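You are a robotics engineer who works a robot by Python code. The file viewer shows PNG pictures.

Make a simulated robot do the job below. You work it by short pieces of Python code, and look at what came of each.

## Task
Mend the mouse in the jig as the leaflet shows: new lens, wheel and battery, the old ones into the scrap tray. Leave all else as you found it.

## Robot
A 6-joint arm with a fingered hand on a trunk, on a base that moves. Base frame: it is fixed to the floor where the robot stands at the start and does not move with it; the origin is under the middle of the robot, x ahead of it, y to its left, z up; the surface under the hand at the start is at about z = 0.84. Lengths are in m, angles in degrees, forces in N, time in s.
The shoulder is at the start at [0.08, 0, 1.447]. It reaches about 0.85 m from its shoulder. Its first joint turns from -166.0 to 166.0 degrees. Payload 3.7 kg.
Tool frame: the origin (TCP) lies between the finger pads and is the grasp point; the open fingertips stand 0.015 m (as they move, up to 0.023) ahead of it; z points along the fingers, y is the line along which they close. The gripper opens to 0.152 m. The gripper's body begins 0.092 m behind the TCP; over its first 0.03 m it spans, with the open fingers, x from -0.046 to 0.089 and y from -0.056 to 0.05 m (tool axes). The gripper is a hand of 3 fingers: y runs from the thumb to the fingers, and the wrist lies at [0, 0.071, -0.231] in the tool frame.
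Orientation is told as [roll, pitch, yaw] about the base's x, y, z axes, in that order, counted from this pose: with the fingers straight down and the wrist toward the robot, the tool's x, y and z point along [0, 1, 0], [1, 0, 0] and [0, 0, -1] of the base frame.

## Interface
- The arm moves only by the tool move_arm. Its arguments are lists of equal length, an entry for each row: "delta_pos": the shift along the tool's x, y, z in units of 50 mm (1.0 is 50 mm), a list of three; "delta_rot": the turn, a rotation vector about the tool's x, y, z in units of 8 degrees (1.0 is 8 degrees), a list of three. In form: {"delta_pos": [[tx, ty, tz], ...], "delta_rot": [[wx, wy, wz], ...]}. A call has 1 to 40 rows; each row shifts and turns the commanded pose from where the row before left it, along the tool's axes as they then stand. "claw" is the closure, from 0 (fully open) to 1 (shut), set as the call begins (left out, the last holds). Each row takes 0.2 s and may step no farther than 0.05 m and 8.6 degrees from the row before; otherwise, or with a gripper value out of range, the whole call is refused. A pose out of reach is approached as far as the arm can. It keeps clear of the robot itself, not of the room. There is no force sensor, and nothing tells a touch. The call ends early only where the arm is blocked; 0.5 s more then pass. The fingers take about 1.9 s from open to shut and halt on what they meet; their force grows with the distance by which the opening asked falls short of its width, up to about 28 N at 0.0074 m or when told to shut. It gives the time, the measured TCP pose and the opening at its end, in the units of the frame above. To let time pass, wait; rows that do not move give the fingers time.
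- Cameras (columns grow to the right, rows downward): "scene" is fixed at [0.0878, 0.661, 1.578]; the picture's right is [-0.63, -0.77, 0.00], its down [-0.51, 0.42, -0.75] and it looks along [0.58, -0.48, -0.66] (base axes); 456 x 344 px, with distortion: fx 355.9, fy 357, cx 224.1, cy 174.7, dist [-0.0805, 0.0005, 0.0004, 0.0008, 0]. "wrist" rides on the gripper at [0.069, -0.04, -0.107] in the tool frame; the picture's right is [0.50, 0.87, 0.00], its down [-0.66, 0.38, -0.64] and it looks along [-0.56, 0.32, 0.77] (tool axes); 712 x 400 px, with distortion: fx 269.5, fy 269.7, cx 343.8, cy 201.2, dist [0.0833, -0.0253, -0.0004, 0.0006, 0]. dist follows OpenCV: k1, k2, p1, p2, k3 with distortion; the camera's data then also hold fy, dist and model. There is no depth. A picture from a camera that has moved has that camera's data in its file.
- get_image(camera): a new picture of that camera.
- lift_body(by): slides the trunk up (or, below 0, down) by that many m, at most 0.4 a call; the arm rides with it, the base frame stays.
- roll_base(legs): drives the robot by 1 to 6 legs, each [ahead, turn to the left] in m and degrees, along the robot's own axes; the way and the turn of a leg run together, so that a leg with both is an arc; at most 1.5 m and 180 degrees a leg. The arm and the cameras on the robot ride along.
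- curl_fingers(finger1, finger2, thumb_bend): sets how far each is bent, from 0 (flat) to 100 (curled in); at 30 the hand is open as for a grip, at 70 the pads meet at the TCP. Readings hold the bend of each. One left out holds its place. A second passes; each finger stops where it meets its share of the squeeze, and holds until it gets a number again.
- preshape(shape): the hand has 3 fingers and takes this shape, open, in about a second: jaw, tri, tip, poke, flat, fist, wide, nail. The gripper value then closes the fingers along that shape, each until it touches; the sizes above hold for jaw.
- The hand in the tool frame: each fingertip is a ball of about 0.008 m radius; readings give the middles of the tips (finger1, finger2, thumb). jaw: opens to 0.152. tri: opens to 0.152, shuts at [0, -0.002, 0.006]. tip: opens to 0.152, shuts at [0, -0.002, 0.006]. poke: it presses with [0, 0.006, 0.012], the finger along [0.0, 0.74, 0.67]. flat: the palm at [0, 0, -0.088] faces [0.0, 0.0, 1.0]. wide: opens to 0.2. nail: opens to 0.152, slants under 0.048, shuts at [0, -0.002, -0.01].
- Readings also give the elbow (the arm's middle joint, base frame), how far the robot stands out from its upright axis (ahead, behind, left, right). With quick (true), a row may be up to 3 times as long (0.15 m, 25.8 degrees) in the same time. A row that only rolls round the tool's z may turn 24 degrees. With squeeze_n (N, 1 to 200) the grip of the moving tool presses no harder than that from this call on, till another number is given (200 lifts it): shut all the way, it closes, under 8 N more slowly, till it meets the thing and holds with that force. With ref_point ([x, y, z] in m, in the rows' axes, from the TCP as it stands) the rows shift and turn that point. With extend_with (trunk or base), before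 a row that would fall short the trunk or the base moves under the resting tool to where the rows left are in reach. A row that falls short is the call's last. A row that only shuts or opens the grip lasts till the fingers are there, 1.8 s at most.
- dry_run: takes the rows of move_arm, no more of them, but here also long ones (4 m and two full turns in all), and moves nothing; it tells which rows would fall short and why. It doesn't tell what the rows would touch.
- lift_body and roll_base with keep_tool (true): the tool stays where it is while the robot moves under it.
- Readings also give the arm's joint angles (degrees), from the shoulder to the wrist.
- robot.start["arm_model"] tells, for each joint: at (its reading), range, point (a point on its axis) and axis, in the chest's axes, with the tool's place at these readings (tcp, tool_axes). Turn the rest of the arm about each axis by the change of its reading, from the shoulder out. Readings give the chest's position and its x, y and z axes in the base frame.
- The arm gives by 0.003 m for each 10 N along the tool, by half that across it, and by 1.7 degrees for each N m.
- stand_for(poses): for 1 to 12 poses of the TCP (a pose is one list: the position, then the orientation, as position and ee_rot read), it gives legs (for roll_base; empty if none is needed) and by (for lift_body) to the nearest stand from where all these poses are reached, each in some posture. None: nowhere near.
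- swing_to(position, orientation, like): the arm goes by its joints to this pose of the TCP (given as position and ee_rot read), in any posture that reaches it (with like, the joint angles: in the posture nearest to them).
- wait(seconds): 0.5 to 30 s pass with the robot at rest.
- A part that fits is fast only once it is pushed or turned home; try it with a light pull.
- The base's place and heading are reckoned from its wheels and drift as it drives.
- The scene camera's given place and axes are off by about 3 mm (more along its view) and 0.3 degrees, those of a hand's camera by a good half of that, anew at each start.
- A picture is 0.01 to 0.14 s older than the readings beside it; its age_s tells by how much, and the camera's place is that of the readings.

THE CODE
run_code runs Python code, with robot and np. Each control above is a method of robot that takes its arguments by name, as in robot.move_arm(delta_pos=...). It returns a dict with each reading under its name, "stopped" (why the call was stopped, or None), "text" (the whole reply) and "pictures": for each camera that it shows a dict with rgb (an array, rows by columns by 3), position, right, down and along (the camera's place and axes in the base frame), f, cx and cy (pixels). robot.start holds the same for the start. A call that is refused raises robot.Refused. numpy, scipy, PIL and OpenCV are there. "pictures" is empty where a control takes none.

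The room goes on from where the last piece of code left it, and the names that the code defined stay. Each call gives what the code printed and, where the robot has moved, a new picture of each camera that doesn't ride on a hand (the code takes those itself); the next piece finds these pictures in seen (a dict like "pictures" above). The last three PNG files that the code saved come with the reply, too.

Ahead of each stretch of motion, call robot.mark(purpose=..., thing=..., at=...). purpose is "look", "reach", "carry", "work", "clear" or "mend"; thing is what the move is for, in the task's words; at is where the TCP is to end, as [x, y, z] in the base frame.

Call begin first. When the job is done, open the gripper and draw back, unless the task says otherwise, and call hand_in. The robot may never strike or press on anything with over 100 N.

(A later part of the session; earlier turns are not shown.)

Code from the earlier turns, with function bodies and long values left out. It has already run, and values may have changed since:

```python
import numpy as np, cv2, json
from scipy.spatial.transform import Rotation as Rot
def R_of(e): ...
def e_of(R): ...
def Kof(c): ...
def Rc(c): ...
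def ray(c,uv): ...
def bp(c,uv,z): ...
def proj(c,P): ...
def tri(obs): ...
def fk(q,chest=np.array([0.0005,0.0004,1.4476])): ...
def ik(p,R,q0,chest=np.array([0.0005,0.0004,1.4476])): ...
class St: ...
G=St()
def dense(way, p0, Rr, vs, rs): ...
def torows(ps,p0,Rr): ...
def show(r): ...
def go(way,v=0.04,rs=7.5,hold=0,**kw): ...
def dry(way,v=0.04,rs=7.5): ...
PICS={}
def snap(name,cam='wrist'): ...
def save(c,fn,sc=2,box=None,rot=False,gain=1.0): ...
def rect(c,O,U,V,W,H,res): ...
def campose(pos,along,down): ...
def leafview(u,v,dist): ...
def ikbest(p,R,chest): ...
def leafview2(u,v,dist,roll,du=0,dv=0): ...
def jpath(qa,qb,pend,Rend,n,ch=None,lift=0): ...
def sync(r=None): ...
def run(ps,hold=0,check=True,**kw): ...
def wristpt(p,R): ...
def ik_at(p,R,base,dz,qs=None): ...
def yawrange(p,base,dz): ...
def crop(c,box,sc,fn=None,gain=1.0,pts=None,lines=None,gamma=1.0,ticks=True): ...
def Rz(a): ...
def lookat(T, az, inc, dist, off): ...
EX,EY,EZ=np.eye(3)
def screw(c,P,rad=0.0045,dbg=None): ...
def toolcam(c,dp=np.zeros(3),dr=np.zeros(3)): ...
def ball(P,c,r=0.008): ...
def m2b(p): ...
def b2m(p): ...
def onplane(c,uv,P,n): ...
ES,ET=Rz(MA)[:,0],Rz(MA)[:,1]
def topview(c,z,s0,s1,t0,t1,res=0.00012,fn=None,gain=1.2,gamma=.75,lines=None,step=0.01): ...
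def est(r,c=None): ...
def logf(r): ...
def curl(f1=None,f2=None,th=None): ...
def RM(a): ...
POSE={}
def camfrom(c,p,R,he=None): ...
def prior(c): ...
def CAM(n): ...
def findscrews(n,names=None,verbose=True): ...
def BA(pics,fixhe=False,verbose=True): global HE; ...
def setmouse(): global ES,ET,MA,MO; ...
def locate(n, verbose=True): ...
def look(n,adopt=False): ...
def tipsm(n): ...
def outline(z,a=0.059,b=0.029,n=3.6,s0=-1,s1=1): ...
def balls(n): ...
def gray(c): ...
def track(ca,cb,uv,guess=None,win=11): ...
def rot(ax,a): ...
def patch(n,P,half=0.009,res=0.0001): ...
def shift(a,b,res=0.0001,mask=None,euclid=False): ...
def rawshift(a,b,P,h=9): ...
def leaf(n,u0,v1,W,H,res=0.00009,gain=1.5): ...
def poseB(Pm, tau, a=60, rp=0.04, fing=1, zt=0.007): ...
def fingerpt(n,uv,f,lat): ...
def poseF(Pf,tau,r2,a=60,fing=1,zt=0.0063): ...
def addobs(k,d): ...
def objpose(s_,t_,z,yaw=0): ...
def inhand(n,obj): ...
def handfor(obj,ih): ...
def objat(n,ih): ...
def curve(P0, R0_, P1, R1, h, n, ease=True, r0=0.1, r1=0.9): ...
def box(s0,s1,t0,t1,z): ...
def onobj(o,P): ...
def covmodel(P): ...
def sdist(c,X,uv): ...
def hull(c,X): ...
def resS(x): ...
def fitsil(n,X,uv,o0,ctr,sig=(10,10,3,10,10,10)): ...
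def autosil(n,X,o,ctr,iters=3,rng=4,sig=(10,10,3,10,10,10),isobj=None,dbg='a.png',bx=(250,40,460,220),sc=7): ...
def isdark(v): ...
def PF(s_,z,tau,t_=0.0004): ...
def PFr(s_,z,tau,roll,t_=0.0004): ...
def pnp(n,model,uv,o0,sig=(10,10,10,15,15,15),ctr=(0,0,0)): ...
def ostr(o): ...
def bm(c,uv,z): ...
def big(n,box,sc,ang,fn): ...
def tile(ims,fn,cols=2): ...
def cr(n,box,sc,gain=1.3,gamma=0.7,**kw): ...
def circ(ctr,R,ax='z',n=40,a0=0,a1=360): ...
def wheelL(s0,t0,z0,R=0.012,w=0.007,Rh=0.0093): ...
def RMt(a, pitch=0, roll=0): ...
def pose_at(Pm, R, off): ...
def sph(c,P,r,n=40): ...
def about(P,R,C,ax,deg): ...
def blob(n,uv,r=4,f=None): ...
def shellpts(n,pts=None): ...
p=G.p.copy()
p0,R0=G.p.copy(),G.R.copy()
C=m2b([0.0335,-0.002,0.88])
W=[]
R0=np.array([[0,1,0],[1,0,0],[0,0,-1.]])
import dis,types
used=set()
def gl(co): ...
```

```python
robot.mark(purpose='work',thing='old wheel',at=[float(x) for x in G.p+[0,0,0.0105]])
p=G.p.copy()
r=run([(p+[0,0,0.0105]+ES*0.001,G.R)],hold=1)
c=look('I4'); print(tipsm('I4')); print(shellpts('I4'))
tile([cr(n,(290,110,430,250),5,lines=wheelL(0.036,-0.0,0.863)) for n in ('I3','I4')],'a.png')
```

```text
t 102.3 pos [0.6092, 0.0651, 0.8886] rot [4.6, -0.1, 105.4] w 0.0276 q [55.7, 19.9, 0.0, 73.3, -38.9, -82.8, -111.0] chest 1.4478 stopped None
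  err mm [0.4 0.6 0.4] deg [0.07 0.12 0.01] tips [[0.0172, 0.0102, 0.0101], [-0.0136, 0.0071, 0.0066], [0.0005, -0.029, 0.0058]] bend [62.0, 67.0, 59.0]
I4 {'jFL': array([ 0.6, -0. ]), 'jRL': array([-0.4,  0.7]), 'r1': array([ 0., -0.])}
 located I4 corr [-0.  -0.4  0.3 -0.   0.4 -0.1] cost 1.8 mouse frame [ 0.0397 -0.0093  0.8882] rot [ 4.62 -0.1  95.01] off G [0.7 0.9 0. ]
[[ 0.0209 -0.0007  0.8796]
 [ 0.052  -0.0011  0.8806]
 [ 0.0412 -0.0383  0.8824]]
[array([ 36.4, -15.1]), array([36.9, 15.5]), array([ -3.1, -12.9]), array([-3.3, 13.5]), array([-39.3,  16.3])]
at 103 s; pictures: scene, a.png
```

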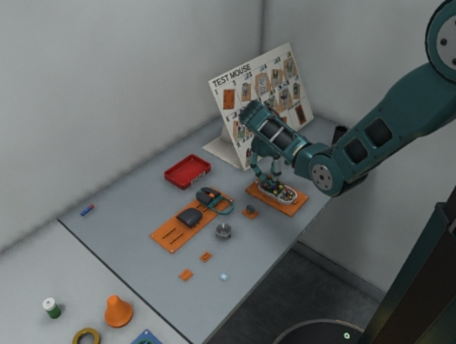

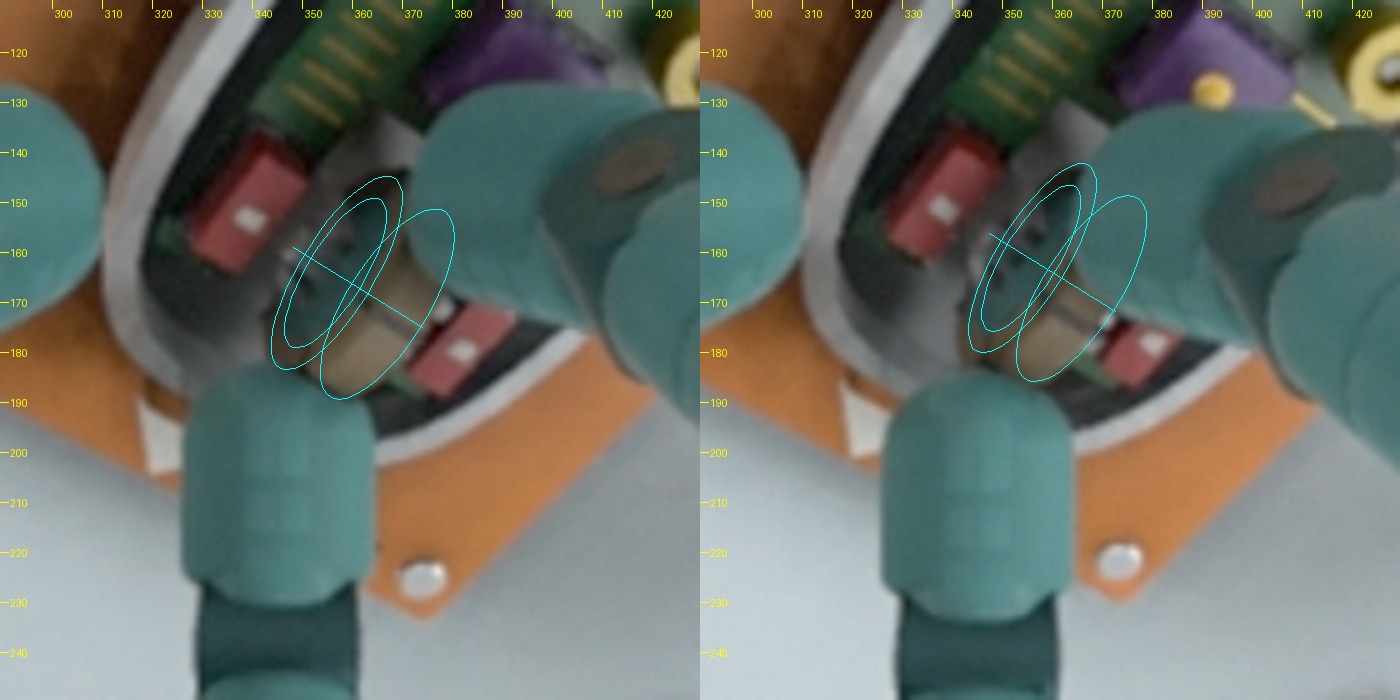

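```python
robot.mark(purpose='mend',thing='old wheel',at=[float(x) for x in G.p])
c=look('I4')
r=curl(f1=58,f2=58)
c=look('I5'); print(tipsm('I5')); print(shellpts('I4')); print(shellpts('I5'))
tile([cr(n,(290,110,430,250),5,lines=wheelL(0.036,-0.0,0.863)) for n in ('I4','I5')],'a.png')
```

```text
I4 {'jFL': array([ 0.2, -0.8]), 'r1': array([-0.1, -0.5])}
 located I4 corr [-0.2 -0.7  1.1  0.1 -0.1  0.9] cost 5.7 mouse frame [ 0.04   -0.0095  0.889 ] rot [ 4.59 -0.05 95.08] off G [1.1 0.8 0.9]
t 103.7 pos [0.6107, 0.0657, 0.889] rot [4.6, -0.1, 105.4] w 0.0379 q [55.7, 19.9, 0.0, 73.3, -39.0, -82.7, -111.0] chest 1.4481 stopped None
  err mm [1.9 1.2 0.8] deg [0.07 0.12 0.01] tips [[0.0278, 0.0158, 0.0075], [-0.0281, 0.016, 0.0057], [0.0005, -0.029, 0.0058]] bend [57.0, 57.0, 59.0]
[(57.0, np.float64(0.032), 0.0075), (57.0, np.float64(0.0323), 0.0057), (59.0, np.float64(0.029), 0.0058)]
I5 {'jFL': array([0.1, 1.1]), 'jRL': array([-1.7,  3. ])}
 located I5 corr [-0.7 -0.8  0.2 -0.2  0.8  0. ] cost 3.5 mouse frame [ 0.0398 -0.0102  0.8879] rot [ 4.66 -0.04 95.  ] off G [ 1.   0.1 -0.3]
[[ 0.0103  0.0031  0.8827]
 [ 0.0659  0.0082  0.8799]
 [ 0.0414 -0.0391  0.8821]]
[array([ 36.1, -15.4]), array([36.3, 14.8]), array([ -3.5, -13.2]), array([-3.7, 13.3]), array([-40. ,  16.1])]
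[array([ 36.5, -14.8]), array([36.6, 15.3]), array([ -3.2, -12.9]), array([-4.5, 12.7]), array([-39.5,  15.7])]
at 104 s; pictures: scene, a.png
```

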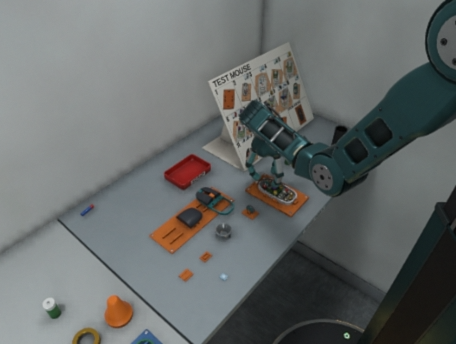

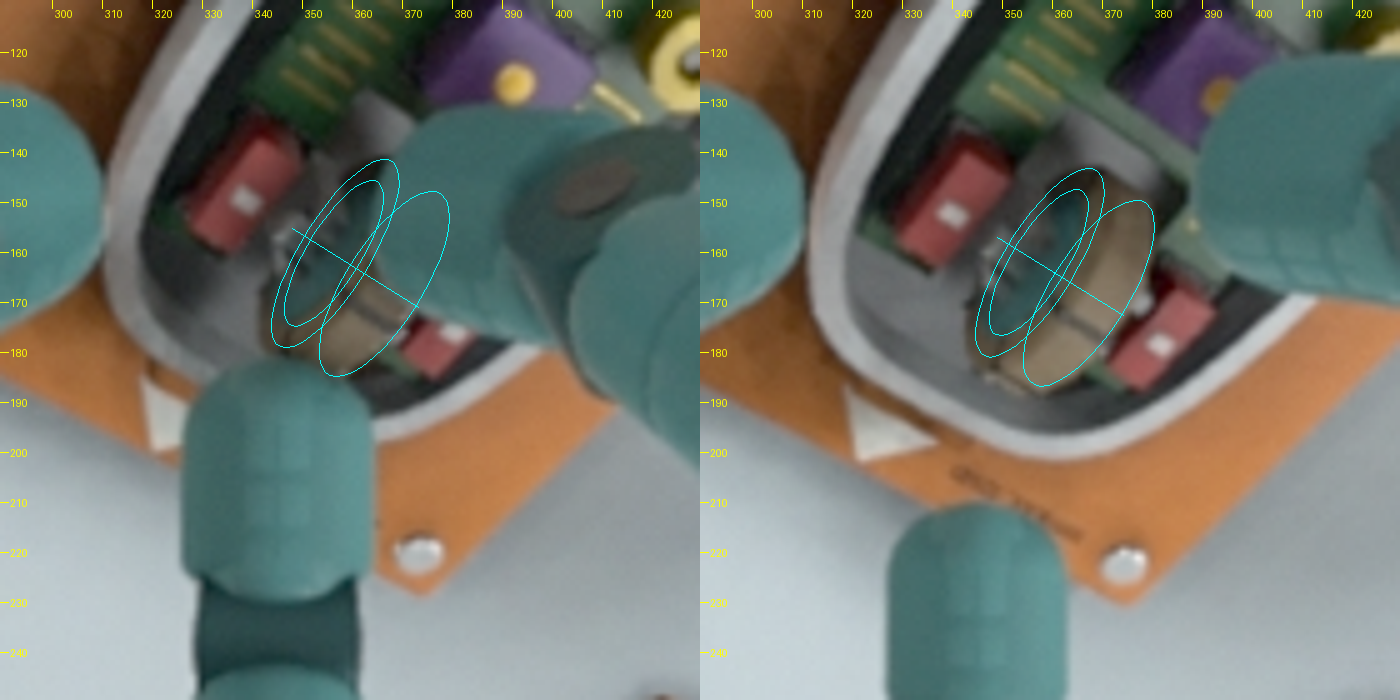

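```python
G.p,G.R=POSE['I5'][0].copy(),POSE['I5'][1].copy()
robot.mark(purpose='reach',thing='old wheel',at=[float(x) for x in m2b([0.037,-0.005,0.88])])
r=robot.preshape(shape='nail'); G.last=r
print(r['fingertips'],r['bend'],r['grip_width'])
c=look('J0')
Rw=RMt(90,0)
Pn=m2b([0.037,-0.006,0.8895])
W=curve(G.p,G.R,Pn,Rw,(0,0),5)
r=run(W,claw=0.78,squeeze_n=8,hold=3)
c=look('J1'); print(tipsm('J1'))
T=m2b(tipsm('J1'))
save(c,'a.png')
crop(c,(230,100,470,280),5,'b.png',gain=1.5,gamma=0.6,lines=[sph(c,t,0.008) for t in T])
crop(CAM('J0'),(60,30,260,200),5,'c.png',gain=1.5,gamma=0.6)
```

```text
[[0.0699, 0.04, 0.0073], [-0.0727, 0.0406, 0.0069], [-0.0001, -0.0828, 0.0064]] [32.0, 31.0, 33.0] 0.1407
J0 {'jFR': array([0.1, 1.1]), 'jFL': array([0., 1.]), 'jRL': array([-1.6,  2.9]), 'r1': array([-0.6,  0.8])}
 located J0 corr [-0.7 -0.6  0.1 -0.3  0.5  1. ] cost 3.9 mouse frame [ 0.0399 -0.0098  0.8878] rot [ 4.65 -0.03 95.06] off G [ 0.   0.3 -0. ]
t 106.8 pos [0.6076, 0.0693, 0.8879] rot [0.2, 0.1, 100.4] w 0.0481 q [55.8, 16.9, 0.0, 78.2, -38.7, -83.8, -105.5] chest 1.4481 stopped None
  err mm [ 1.3  1.1 -1.6] deg [-0.13  0.18  0.01] tips [[0.0226, 0.0134, -0.0097], [-0.0241, 0.0151, -0.0104], [0.0002, -0.0321, -0.0076]] bend [65.0, 65.0, 44.0]
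J1 {'jFL': array([-0.4,  0. ]), 'r1': array([-0.7, -0.5])}
 located J1 corr [-0.3  0.2  0.2  0.7  0.   0.2] cost 1.5 mouse frame [ 0.0377 -0.0053  0.8882] rot [ 0.11  0.1  90.05] off G [ 0.6  0.8 -1.3]
[[ 0.0151  0.0081  0.8979]
 [ 0.0618  0.0098  0.8985]
 [ 0.0375 -0.0374  0.8959]]
at 107 s; pictures: scene, a.png, b.png, c.png
```

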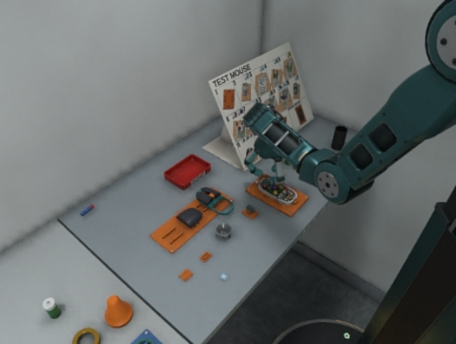

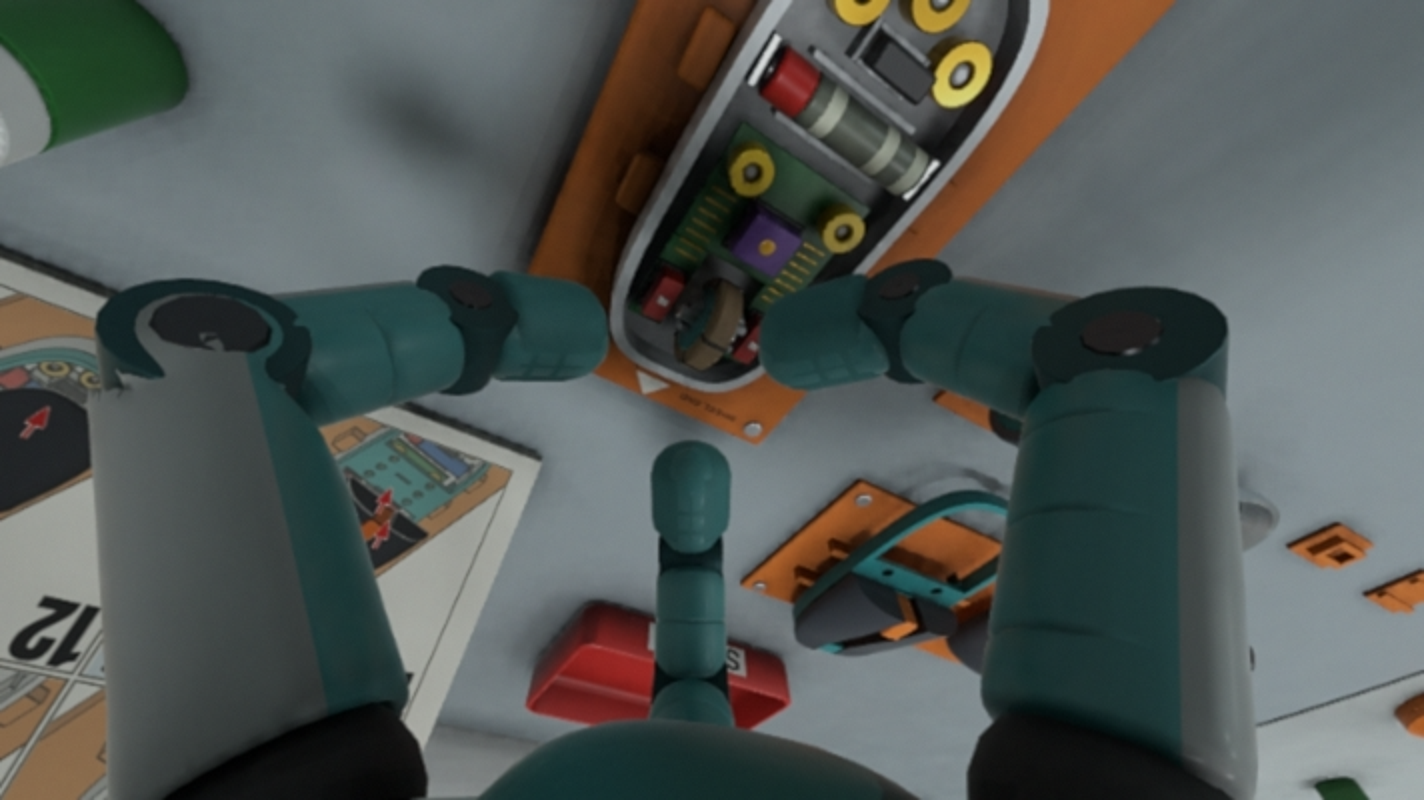

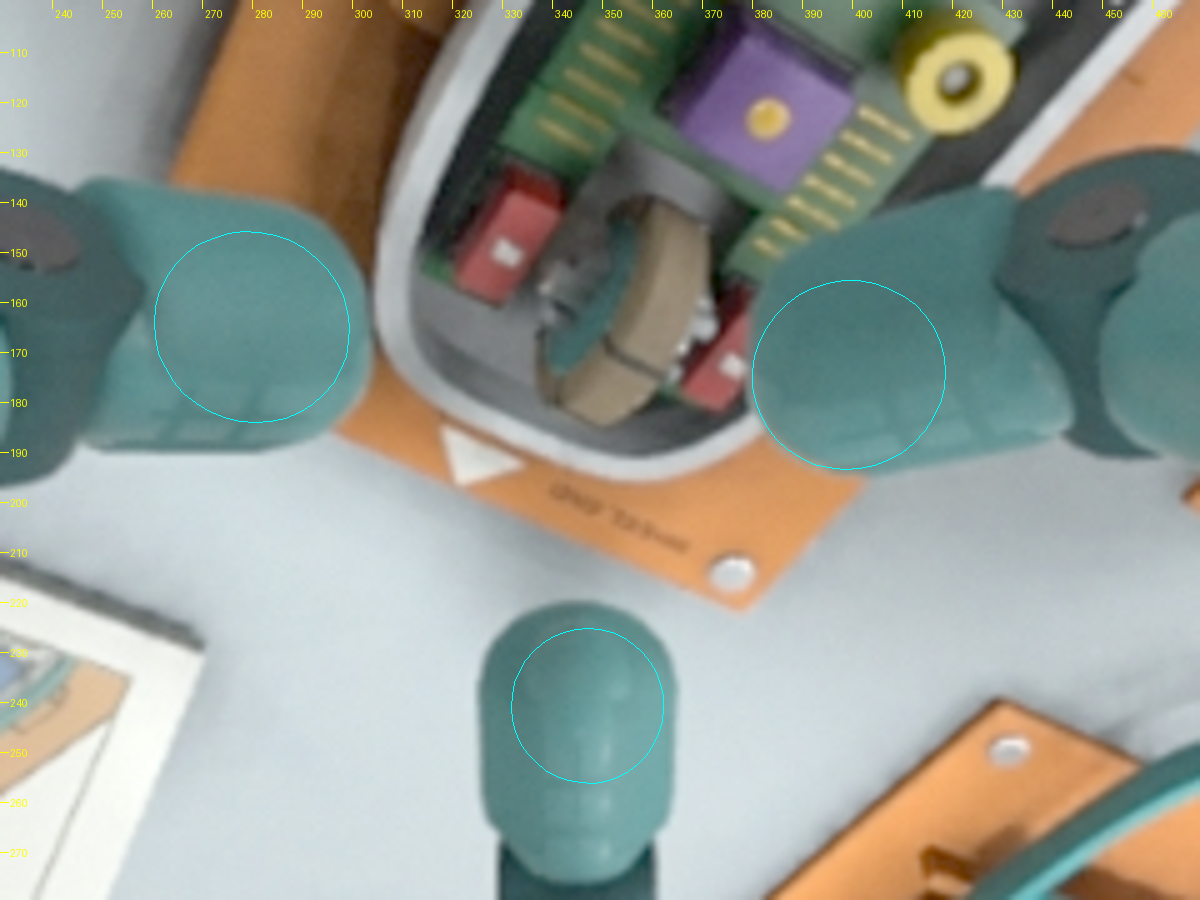

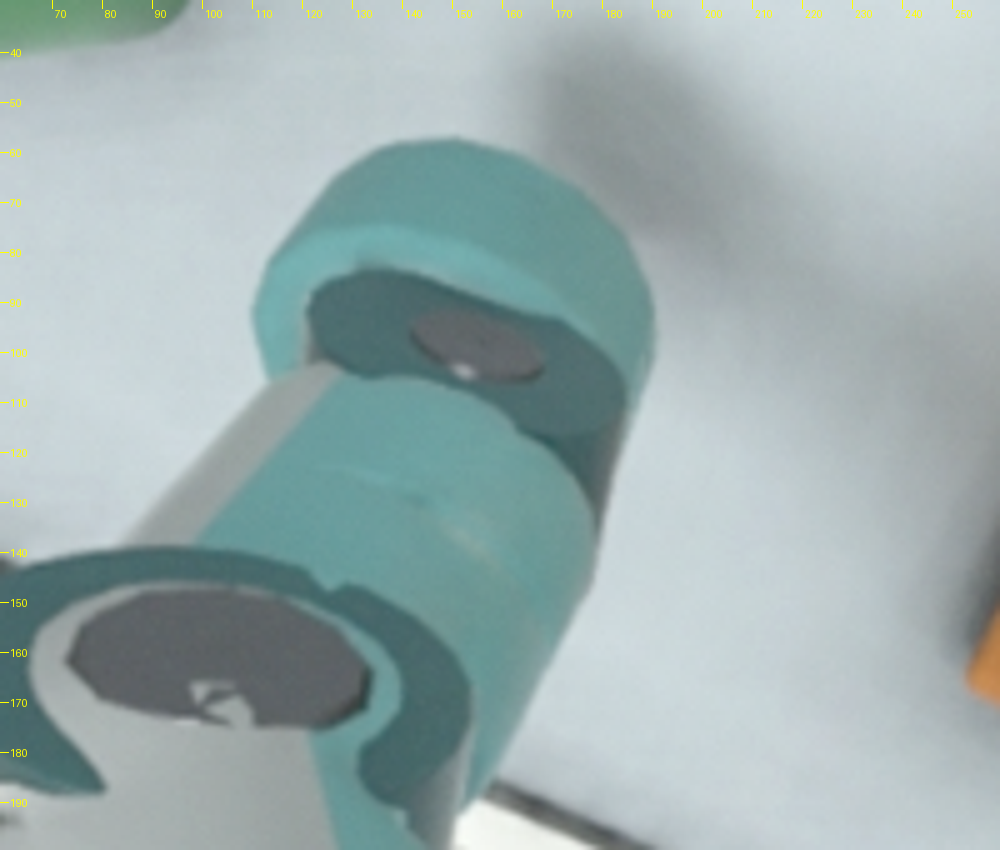

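```python
from scipy.optimize import least_squares
SILF={('J1',2):[(252,135.2),(270,137.5),(285,140),(295,146),(301,155),(303.5,168),(301,180),(293,186.5),(280,190),(260,190)],
('J1',0):[(428,137),(410,142),(395,147),(385,154),(380,164),(378.5,175),(382,186),(390,192),(402,194.5),(420,192.5),(438,188)],
('J1',1):[(325,240),(327,229),(334,222),(345,219.5),(356,222),(363,229),(365,240),(364.5,253),(325.5,253)],
('H1',2):[(260,135),(272,130),(287,128),(300,131.5),(308,140),(311.5,153),(309,165),(300,172.5),(284,180)],
('H1',0):[(418,128.5),(400,129),(388,132),(379,140),(374,153),(375,165),(382,173),(395,176.5),(416,178)],
('H1',1):[(326.5,220),(328,209),(335,203),(345,201),(355,203.5),(362,210),(363.5,220),(363.5,236),(326.5,236)]}
CAPS={('J1',2):(237,147),('J1',0):(449,143),('H1',2):(269.5,151.5),('H1',0):(429.5,140.3)}
UD=[np.array([np.cos(np.radians(a)),np.sin(np.radians(a)),0]) for a in (30,150,270)]
def toolrays(n,uv):
    c=CAM(n); p_,R_=POSE[n]
    D=np.array([np.ravel(ray(c,u)) for u in uv]); D=D/np.linalg.norm(D,axis=1)[:,None]
    return R_.T@(c['position']-p_), D@R_
keys=list(SILF)
RAYS={k:toolrays(k[0],SILF[k]) for k in keys}; CR={k:toolrays(k[0],[CAPS[k]]) for k in CAPS}
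def fres(x,det=False):
    rho,re,a,d,Lj,hw,ox,oy=x[:8]; out=[]
    for i,k in enumerate(keys):
        r_,z_,sg,lat=x[8+4*i:12+4*i]; u=UD[k[1]]; w=np.array([-u[1],u[0],0]); zz=np.array([0,0,1.])
        ax=-u*np.sin(sg)+zz*np.cos(sg); do=u*np.cos(sg)+zz*np.sin(sg)
        Cc=u*r_+zz*z_+w*lat+np.array([ox,oy,0])
        E=Cc+ax*(a-re)+do*d
        an=np.linspace(0,2*np.pi,48,endpoint=False)
        ring=(rho-re)*(np.outer(np.cos(an),do)+np.outer(np.sin(an),w))
        core=np.vstack([E+ring-ax*l for l in np.linspace(0,20,21)])
        o_,D=RAYS[k]; V=core-o_*1000
        dist=np.linalg.norm(np.cross(V[None],D[:,None]),axis=2).min(1)
        out+=list((dist-re)/0.3)
        tp=np.array(PICS[k[0]]['tips'][k[1]])*1000
        out+=[(r_-tp@u)/0.7,(z_-tp[2])/0.7,lat/0.3]
        if k in CR:
            o_,D=CR[k]; side=np.sign((o_*1000-Cc)@w)
            Jc=Cc-ax*Lj+do*d+w*side*hw
            e=np.cross(Jc-o_*1000,D[0]); out+=list(e/0.3)
    out+=[(hw-9.5)/1,ox/0.7,oy/0.7]
    return np.array(out)
x0=[10,8,9,1,23,9.5,0,0]
for k in keys:
    tp=np.array(PICS[k[0]]['tips'][k[1]])*1000; x0+=[tp@UD[k[1]],tp[2],1.0 if k[0]=='J1' else 0.6,0]
s_=least_squares(fres,x0,diff_step=1e-3); x=s_.x
print('rho,re,a,d,Lj,hw,ox,oy',x[:8].round(2),'cost',s_.cost)
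for i,k in enumerate(keys): print(k,x[8+4*i:10+4*i].round(1),np.degrees(x[10+4*i]).round(1),x[11+4*i].round(1),PICS[k[0]]['tips'][k[1]])
```

```text
rho,re,a,d,Lj,hw,ox,oy [10.59  9.31  8.87  1.79 20.89  7.21  0.08  0.07] cost 32.33928498384857
('J1', 2) [30.9 -8.4] 56.0 -0.2 [ 0.0002 -0.0321 -0.0076]
('J1', 0) [ 27. -10.] 73.5 0.0 [ 0.0226  0.0134 -0.0097]
('J1', 1) [ 27.9 -10.1] 78.7 0.1 [-0.0241  0.0151 -0.0104]
('H1', 2) [28.4  5.5] 25.8 0.1 [ 0.0001 -0.028   0.0047]
('H1', 0) [25.5  5.2] 49.4 -0.1 [0.0219 0.0121 0.005 ]
('H1', 1) [25.9  5.2] 47.4 0.1 [-0.0226  0.0117  0.0056]
at 107 s; pictures: none, as the robot has not moved
```

```python
RHO=0.0102
def tc_tool(i,r,z=0.0058):  # true sphere centre of a fingertip in tool axes from the reported radius and z
    return UD[i]*(r+(0.00205 if i==2 else 0.00195))+np.array([0,0,z+(-0.0001 if i==2 else 0.00065)])
def tcs(n):
    p_,R_=POSE[n]; out=[]
    for i,t in enumerate(PICS[n]['tips']):
        t=np.array(t); out.append(b2m(p_+R_@(t+tc_tool(i,0,0))))
    return np.array(out)
def bend_of(i,r): return 69.5-(r-0.0085)/0.00192 if i<2 else 70-(r-0.008)/0.00195
def fit3(C3,a0):  # hand pose and reported radii putting three true centres at C3 (mouse frame)
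    C3=m2b(np.array(C3,float))
    def f(x):
        R_=Rot.from_rotvec(x[3:6]).as_matrix()@RM(a0)
        return np.concatenate([(x[:3]+R_@tc_tool(i,x[6+i])-C3[i])*1000 for i in range(3)])
    x=least_squares(f,np.r_[C3.mean(0)+[0,0,0.006],0,0,0,0.02,0.02,0.02]).x
    return x[:3],Rot.from_rotvec(x[3:6]).as_matrix()@RM(a0),x[6:]
def dirv(a): return np.array([np.cos(np.radians(a)),np.sin(np.radians(a)),0])
def tilt(R_): return np.degrees(np.arccos(-R_[2,2]))
for n in ['I5','J0','J1']: print(n,shellpts(n))
crop(CAM('J1'),(340,50,460,150),10,'a.png',gain=1.4,gamma=0.7,lines=[circ((-0.003,0.0143,0.8643),0.00525),circ((-0.003,-0.0135,0.8643),0.00525),circ((-0.003,0.0143,0.8565),0.00525)])
COL=np.array([-0.003,0.0143,0])
f2=COL+0.0152*dirv(12)+0.0007*dirv(102)+[0,0,0.8667]; f1=COL+0.0136*dirv(192)+0.0007*dirv(102)+[0,0,0.870]; th=np.array([0.002,-0.009,0.8735])
Pc,Rc_,rr=fit3([f1,f2,th],102); print(b2m(Pc),e_of(Rc_),tilt(Rc_),rr,[bend_of(i,rr[i]) for i in range(3)])
dry([(Pc+[0,0,0.012],Rc_),(Pc,Rc_)])
```

```text
I5 [array([ 36.5, -14.8]), array([36.6, 15.3]), array([ -3.2, -12.9]), array([-4.5, 12.7]), array([-39.5,  15.7])]
J0 [array([ 36.5, -14.5]), array([36.6, 15.4]), array([ -3.1, -12.8]), array([-3.1, 13.2]), array([-39.4,  15.8])]
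J1 [array([ 37.2, -14.6]), array([37. , 15.3]), array([ -2.4, -12.8]), array([-3.2, 13.5]), array([-38.8,  15.9])]
[-0.0009  0.0082  0.8762] [  6.3697   9.9812 111.9865] 11.823084019455644 [0.014  0.0156 0.0146] [np.float64(66.63076583308775), np.float64(65.82698751096746), np.float64(66.59431108011412)]
4 every row is in reach
fingertips at the last pose, as now bent (base frame): [[0.542, 0.083, 0.886], [0.583, 0.098, 0.881], [0.577, 0.054, 0.89]]
at 107 s; pictures: scene, a.png
```

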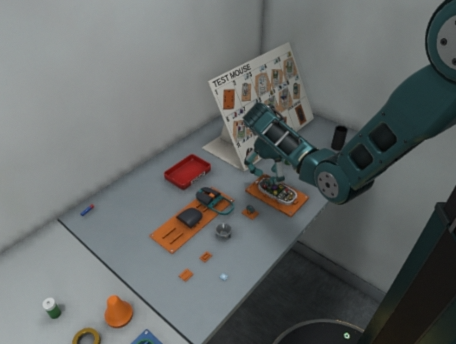

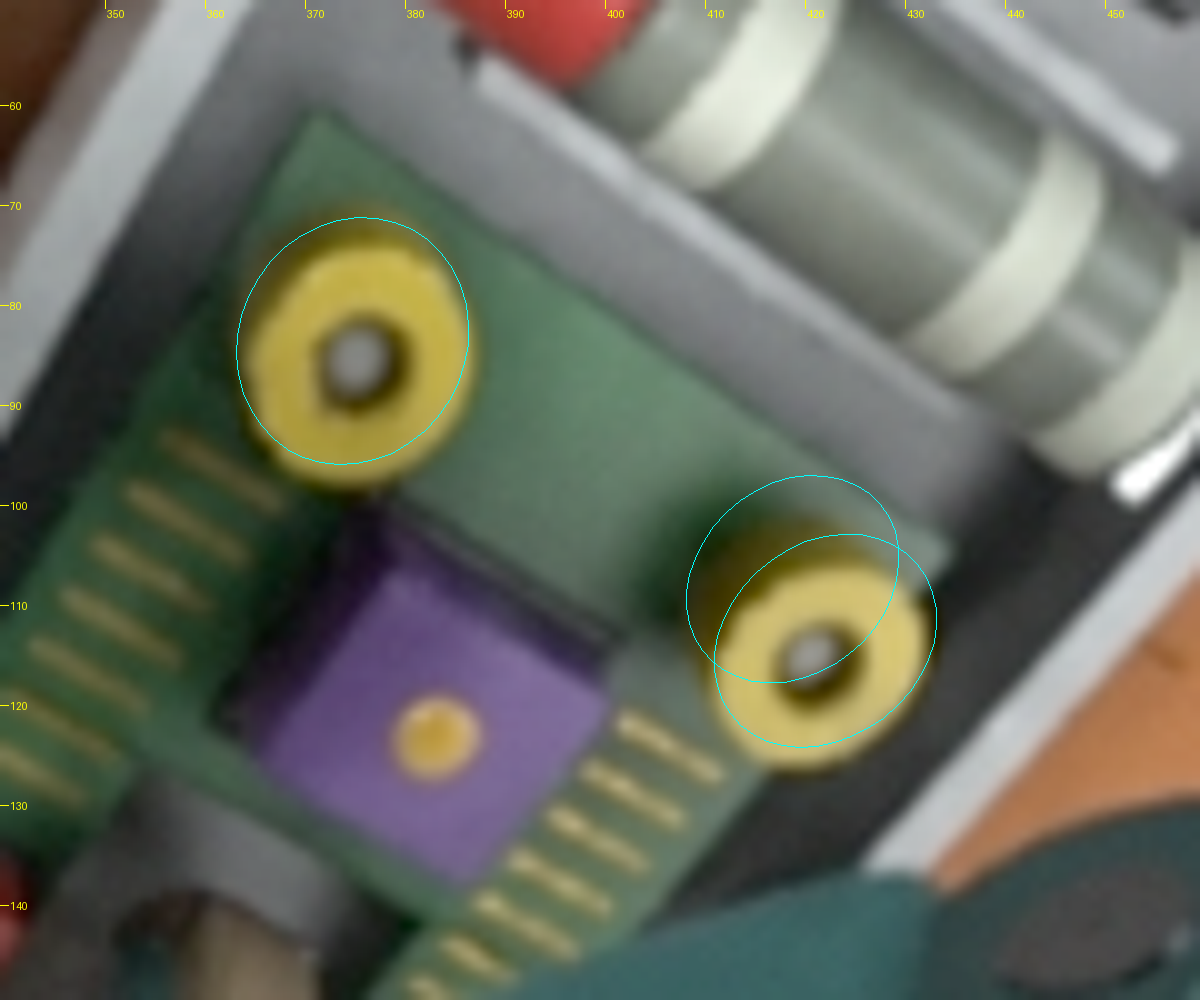

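```python
def fitcirc(n,uvs,z):
    P=np.array([bm(CAM(n),u,z) for u in uvs])[:,:2]
    x=least_squares(lambda x:(np.linalg.norm(P-x[:2],axis=1)-x[2])*1000,np.r_[P.mean(0),0.005]).x; return x
def yellow_top(n,P,z,R=0.0052):
    c=CAM(n); im=c['rgb'].astype(float); ctr=np.array(P[:2],float)
    from scipy.ndimage import map_coordinates
    for it in range(3):
        pts=[]
        for a in np.arange(0,360,15):
            rs=np.linspace(R-0.002,R+0.002,41); Q=m2b(np.c_[ctr[0]+rs*np.cos(np.radians(a)),ctr[1]+rs*np.sin(np.radians(a)),0*rs+z]); uv=proj(c,Q)
            v=map_coordinates(im[...,0]+im[...,1],[uv[:,1],uv[:,0]],order=3); g=-np.gradient(v); k=g.argmax()
            if g[k]>3: pts.append(b2m(Q[k])[:2])
        pts=np.array(pts); x=least_squares(lambda x:(np.linalg.norm(pts-x[:2],axis=1)-x[2])*1000,np.r_[ctr,R],loss='soft_l1',f_scale=0.15).x; ctr=x[:2]
    return x
ims=[]
for n in ['H0','H1','H6','J0','J1','I1']:
    a=yellow_top(n,(-0.0025,0.0142),0.8643); b=yellow_top(n,(-0.0025,-0.0137),0.8643)
    print(n,(a*1000).round(2),(b*1000).round(2))
    uv=proj(CAM(n),m2b([a[0],a[1],0.8643]))[0].round().astype(int)
    ims.append(cr(n,(uv[0]-20,uv[1]-22,uv[0]+16,uv[1]+14),11,gain=2.2,gamma=0.6,lines=[circ((a[0],a[1],0.8565),a[2],a0=170,a1=330)]))
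tile(ims,'a.png',3)
```

```text
H0 [-2.68 13.69  4.94] [ -2.89 -14.11   4.95]
H1 [-2.64 13.45  4.87] [ -2.93 -14.58   4.88]
H6 [-2.74 13.89  4.89] [ -3.38 -13.89   4.87]
J0 [-2.42 14.88  4.84] [ -3.09 -12.56   4.97]
J1 [-1.93 14.9   4.87] [ -2.33 -12.6    5.  ]
I1 [-3.01 14.38  4.99] [ -3.92 -14.07   4.93]
at 107 s; pictures: a.png
```

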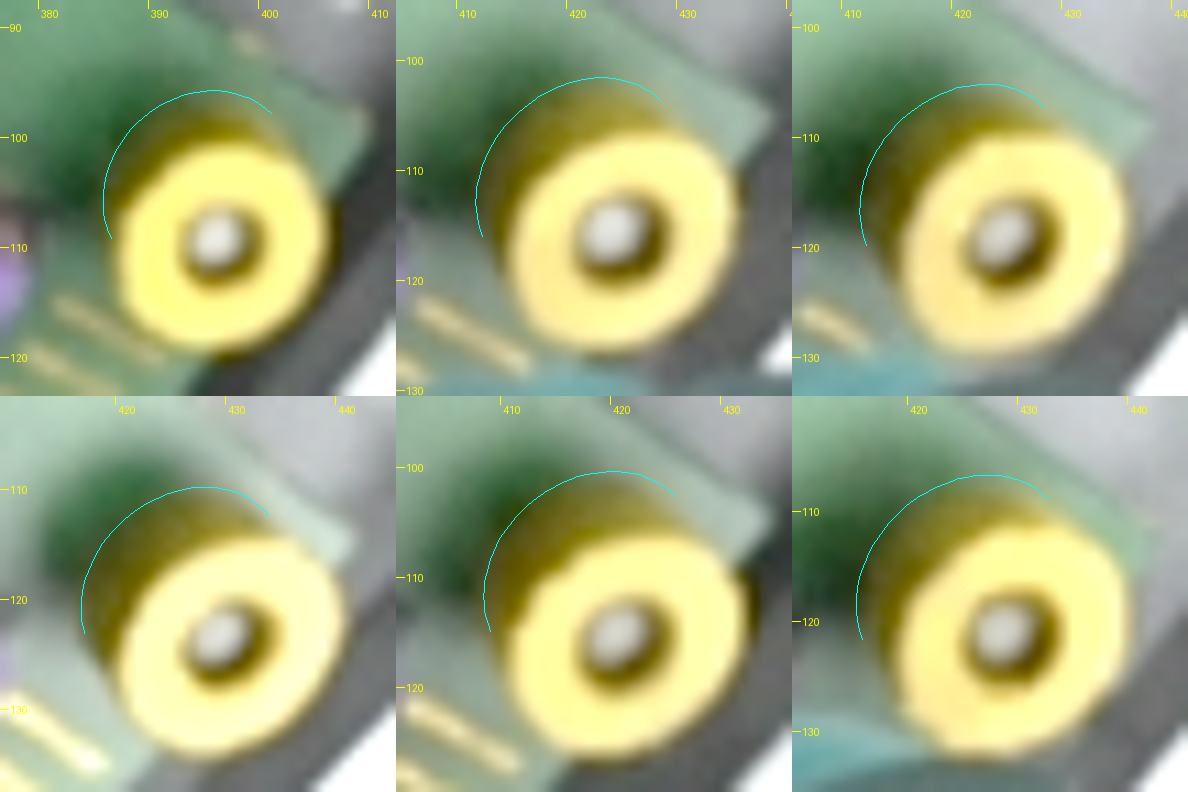

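```python
G.p,G.R=POSE['J1'][0].copy(),POSE['J1'][1].copy()
SH=np.array([0.0006,0.0008,0])   # present offset of the shell in its jig
def collar_pose(SH):
    COL=np.array([-0.0028,0.014,0])+SH
    f2=COL+0.0150*dirv(11)+0.0005*dirv(102)+[0,0,0.8667]; f1=COL+0.0134*dirv(191)+0.0005*dirv(102)+[0,0,0.870]; th=np.array([0.002,-0.0092,0.8735])+SH
    return fit3([f1,f2,th],102)
Pc,Rc_,rr=collar_pose(SH)
robot.mark(purpose='reach',thing='left collar',at=[float(x) for x in Pc])
Wp=curve(G.p,G.R,Pc+[0,0,0.012],Rc_,(0.004,0.004),5)
r=run(Wp)
r=curl(f1=bend_of(0,rr[0]+0.0038),f2=bend_of(1,rr[1]+0.003),th=bend_of(2,rr[2]))
c=look('K0'); print(tcs('K0')); print(shellpts('K0'))
save(c,'a.png')
crop(c,(260,100,440,260),6,'b.png',gain=1.5,gamma=0.6,lines=[sph(c,t,RHO) for t in m2b(tcs('K0'))]+[circ(np.array([-0.0028,0.014,0.8643])+SH,0.005)])
```

```text
t 108.5 pos [0.5669, 0.0757, 0.8896] rot [6.4, 10.5, 111.4] w 0.0338 q [48.5, 8.8, 0.0, 86.0, -49.4, -83.0, -110.2] chest 1.4481 stopped None
  err mm [-0.3 -0.2  1.4] deg [-0.29 -0.23  0.14] tips [[0.0226, 0.0134, -0.0105], [-0.0216, 0.0127, -0.01], [0.0001, -0.0245, -0.0103]] bend [66.0, 67.0, 53.0]
t 109.8 pos [0.5669, 0.0757, 0.8894] rot [6.3, 10.5, 111.3] w 0.0155 q [48.5, 8.8, 0.0, 86.0, -49.4, -83.0, -110.2] chest 1.4481 stopped None
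  err mm [-0.3 -0.2  1.2] deg [-0.25 -0.32  0.06] tips [[0.0176, 0.01, -0.0073], [-0.0159, 0.0087, -0.0067], [0.0001, -0.0159, -0.0018]] bend [69.0, 70.0, 63.0]
[(69.0, np.float64(0.0202), -0.0073), (70.0, np.float64(0.0181), -0.0067), (63.0, np.float64(0.0159), -0.0018)]
K0 {'jFL': array([-0.9, -0.4]), 'jRL': array([-2.2, -0. ])}
 located K0 corr [-0.7  0.4  0.4  0.3  0.3 -0.1] cost 2.5 mouse frame [-0.001   0.0086  0.8896] rot [  6.28  10.42 100.9 ] off G [-0.9 -0.2  1.4]
[[-0.0214  0.0172  0.8962]
 [ 0.0149  0.0221  0.8919]
 [ 0.0024 -0.0084  0.8947]]
[array([ 37.8, -12.7]), array([37. , 14.7]), array([ -2.6, -13.4]), array([-2.9, 14.2]), array([-39.3,  15.6])]
at 110 s; pictures: scene, a.png, b.png
```

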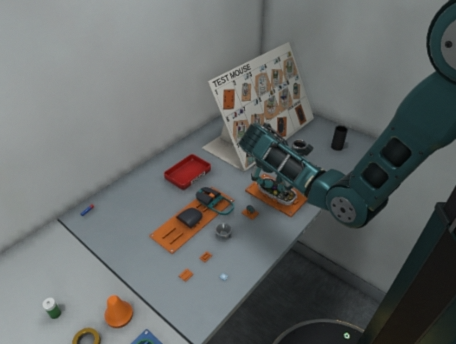

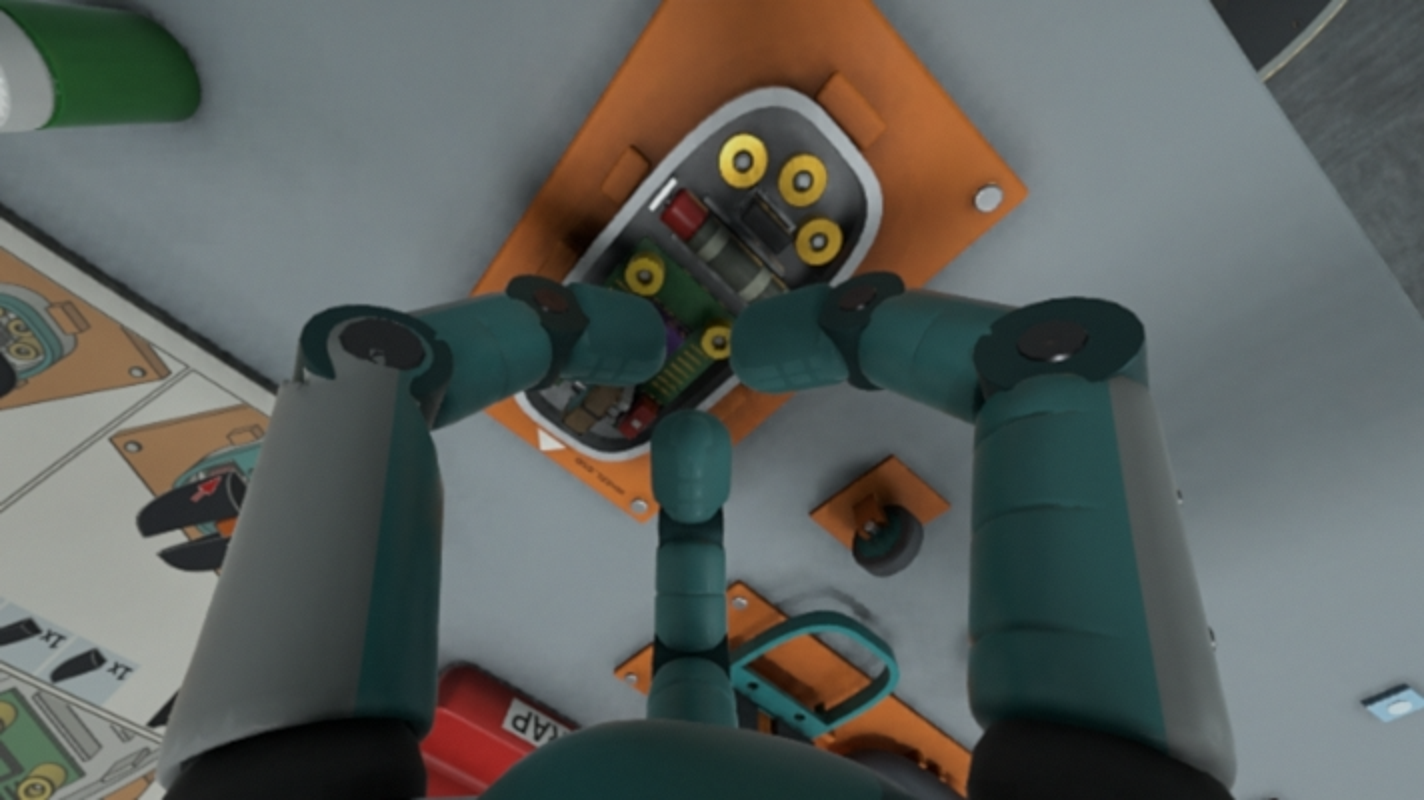

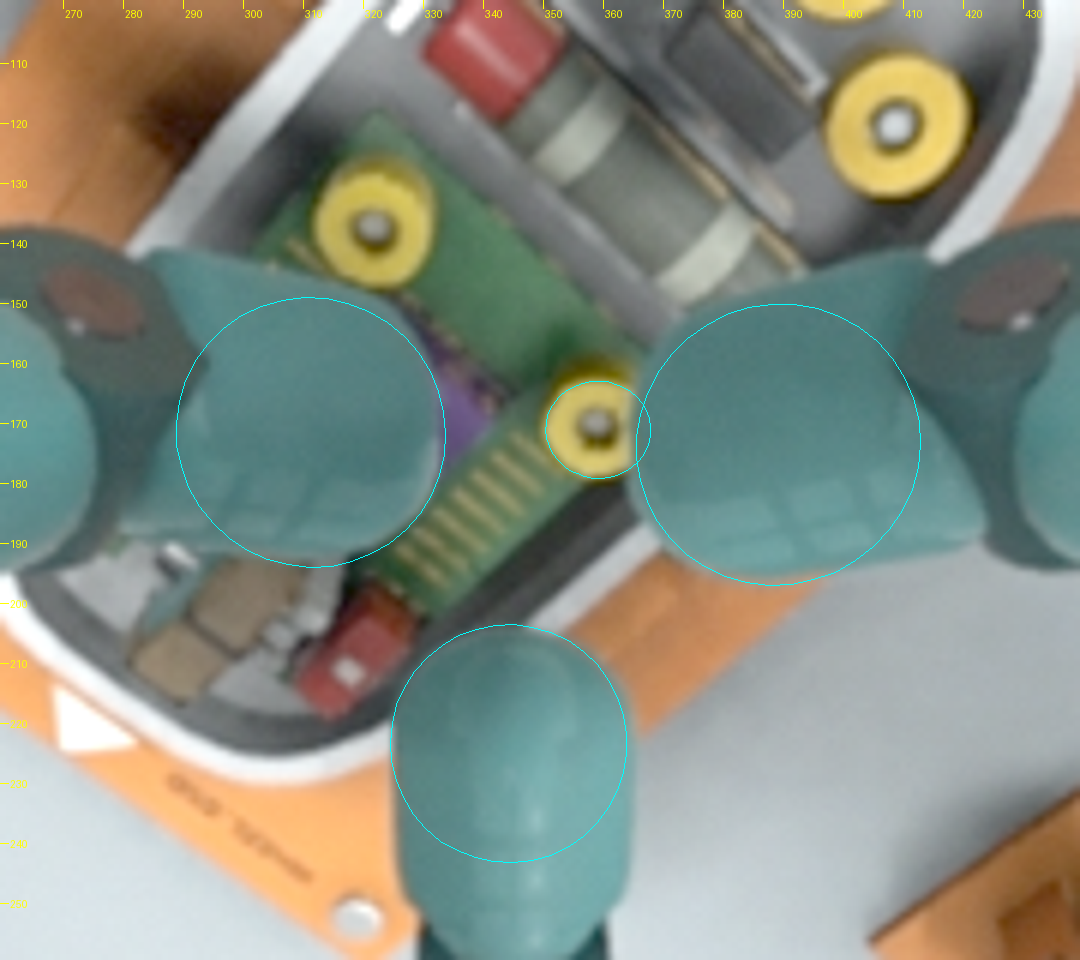

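```python
r=robot.wait(seconds=1.0); G.last=r
print(r['clock'],r['fingertips'],r['bend'],r['shape'])
c=look('K1'); print(tcs('K1'))
crop(c,(260,100,440,260),6,'b.png',gain=1.5,gamma=0.6,lines=[sph(c,t,RHO) for t in m2b(tcs('K1'))]+[circ(np.array([-0.0028,0.014,0.8643])+SH,0.005)])
```

```text
110.8 [[0.0113, 0.0059, -0.0043], [-0.0103, 0.0056, -0.0032], [0.0004, -0.0065, -0.0031]] [71.0, 72.0, 67.0] fingers
K1 {'jFL': array([-0.8, -0.4]), 'jRL': array([-2. ,  0.1])}
 located K1 corr [-0.6  0.3  0.4  0.3  0.2  0. ] cost 2.1 mouse frame [-0.001   0.0085  0.8896] rot [  6.28  10.37 100.91] off G [-1.  -0.3  1.4]
[[-0.0148  0.0137  0.8933]
 [ 0.0097  0.0174  0.8896]
 [ 0.0004  0.0008  0.8943]]
at 111 s; pictures: scene, b.png
```

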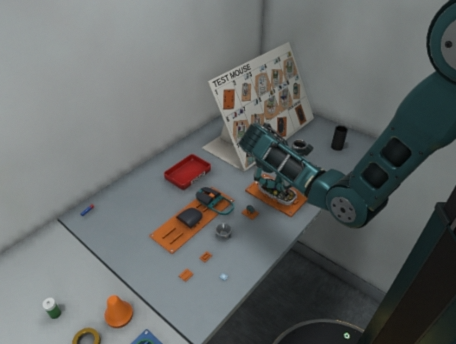

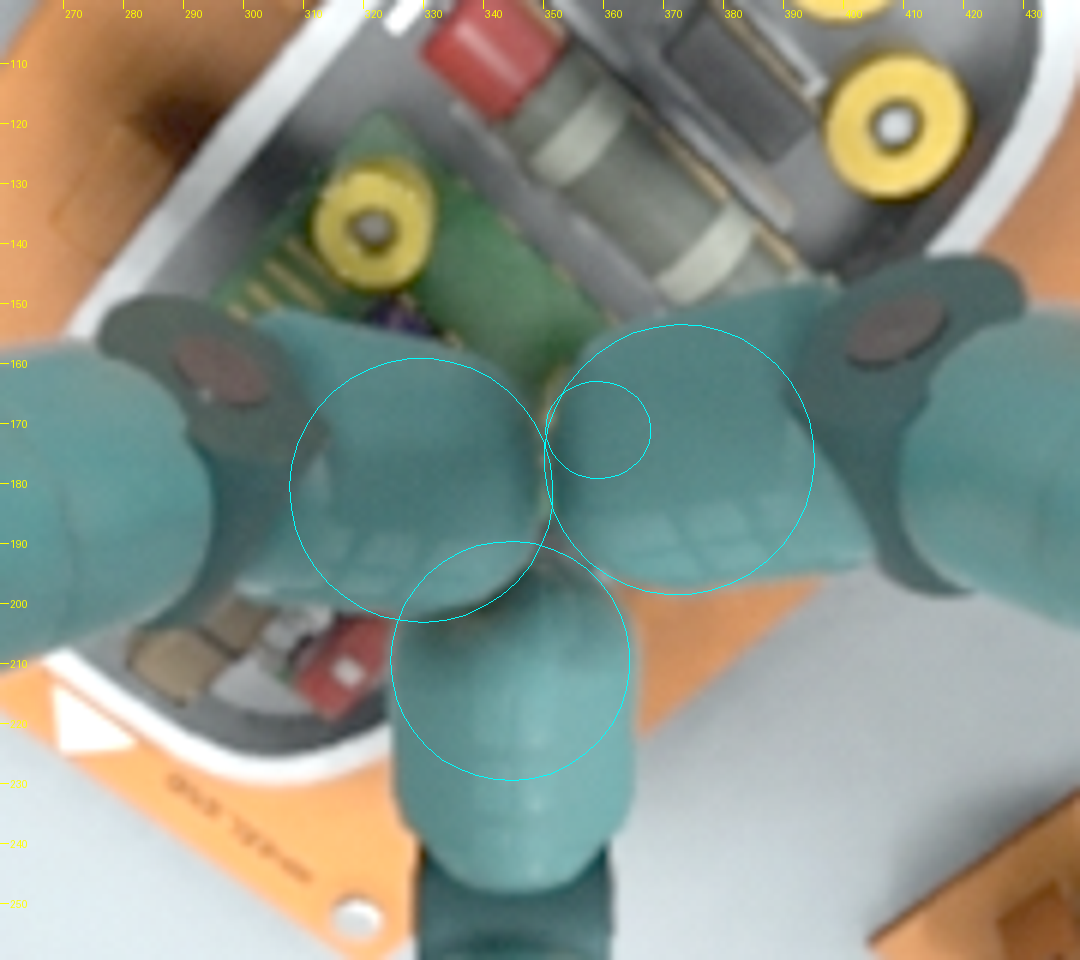

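```python
r=robot.preshape(shape='jaw'); G.last=r
c=look('K2')
G.p,G.R=POSE['K2'][0].copy(),POSE['K2'][1].copy()
a=yellow_top('K2',(-0.0025,0.0145),0.8643); b=yellow_top('K2',(-0.0025,-0.013),0.8643); print(a,b)
SH=np.array([a[0]+0.0028,a[1]-0.014,0])
Pc,Rc_,rr=collar_pose(SH)
Wp=[(G.p+(Pc+[0,0,0.009]-G.p)*k/3,Rc_) for k in (1,2,3)]
r=run(Wp,claw=0.865,squeeze_n=24,hold=6)
c=look('K3'); print(tcs('K3'))
crop(CAM('K2'),(260,40,480,240),5,'a.png',gain=1.5,gamma=0.6)
crop(c,(260,100,440,260),6,'b.png',gain=1.5,gamma=0.6,lines=[sph(c,t,RHO) for t in m2b(tcs('K3'))]+[circ(np.array([-0.0028,0.014,0.8643])+SH,0.005)])
```

```text
K2 {'jFR': array([-1.2, -0.4]), 'jFL': array([-1.2, -0.4]), 'jRL': array([-2.2,  0.2])}
 located K2 corr [-0.7  0.5  0.3  0.2  0.1  1. ] cost 3.0 mouse frame [-0.001   0.0087  0.8895] rot [  6.27  10.43 100.96] off G [-1.  -0.2  1.3]
[-0.0024  0.0147  0.005 ] [-0.0025 -0.0131  0.0051]
t 114.1 pos [0.5693, 0.0768, 0.8858] rot [6.6, 9.9, 111.4] w 0.0255 q [48.8, 9.4, 0.0, 84.4, -49.1, -82.4, -109.9] chest 1.4481 stopped None
  err mm [2.2 1.  0.6] deg [0.2  0.18 0.1 ] tips [[0.0166, 0.0103, 0.006], [-0.0169, 0.0098, 0.0057], [-0.0002, -0.0211, 0.0058]] bend [64.0, 64.0, 63.0]
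K3 {'jFL': array([-0.2,  1. ]), 'jRL': array([-1.4,  2.3])}
 located K3 corr [-0.8 -0.6  0.1 -0.2  0.3  0.1] cost 3.1 mouse frame [0.0008 0.008  0.8851] rot [  6.58   9.9  100.99] off G [ 1.  -0.4 -0.1]
[[-0.0198  0.0145  0.8787]
 [ 0.0164  0.0203  0.8749]
 [ 0.0048 -0.0155  0.8834]]
at 114 s; pictures: scene, a.png, b.png
```

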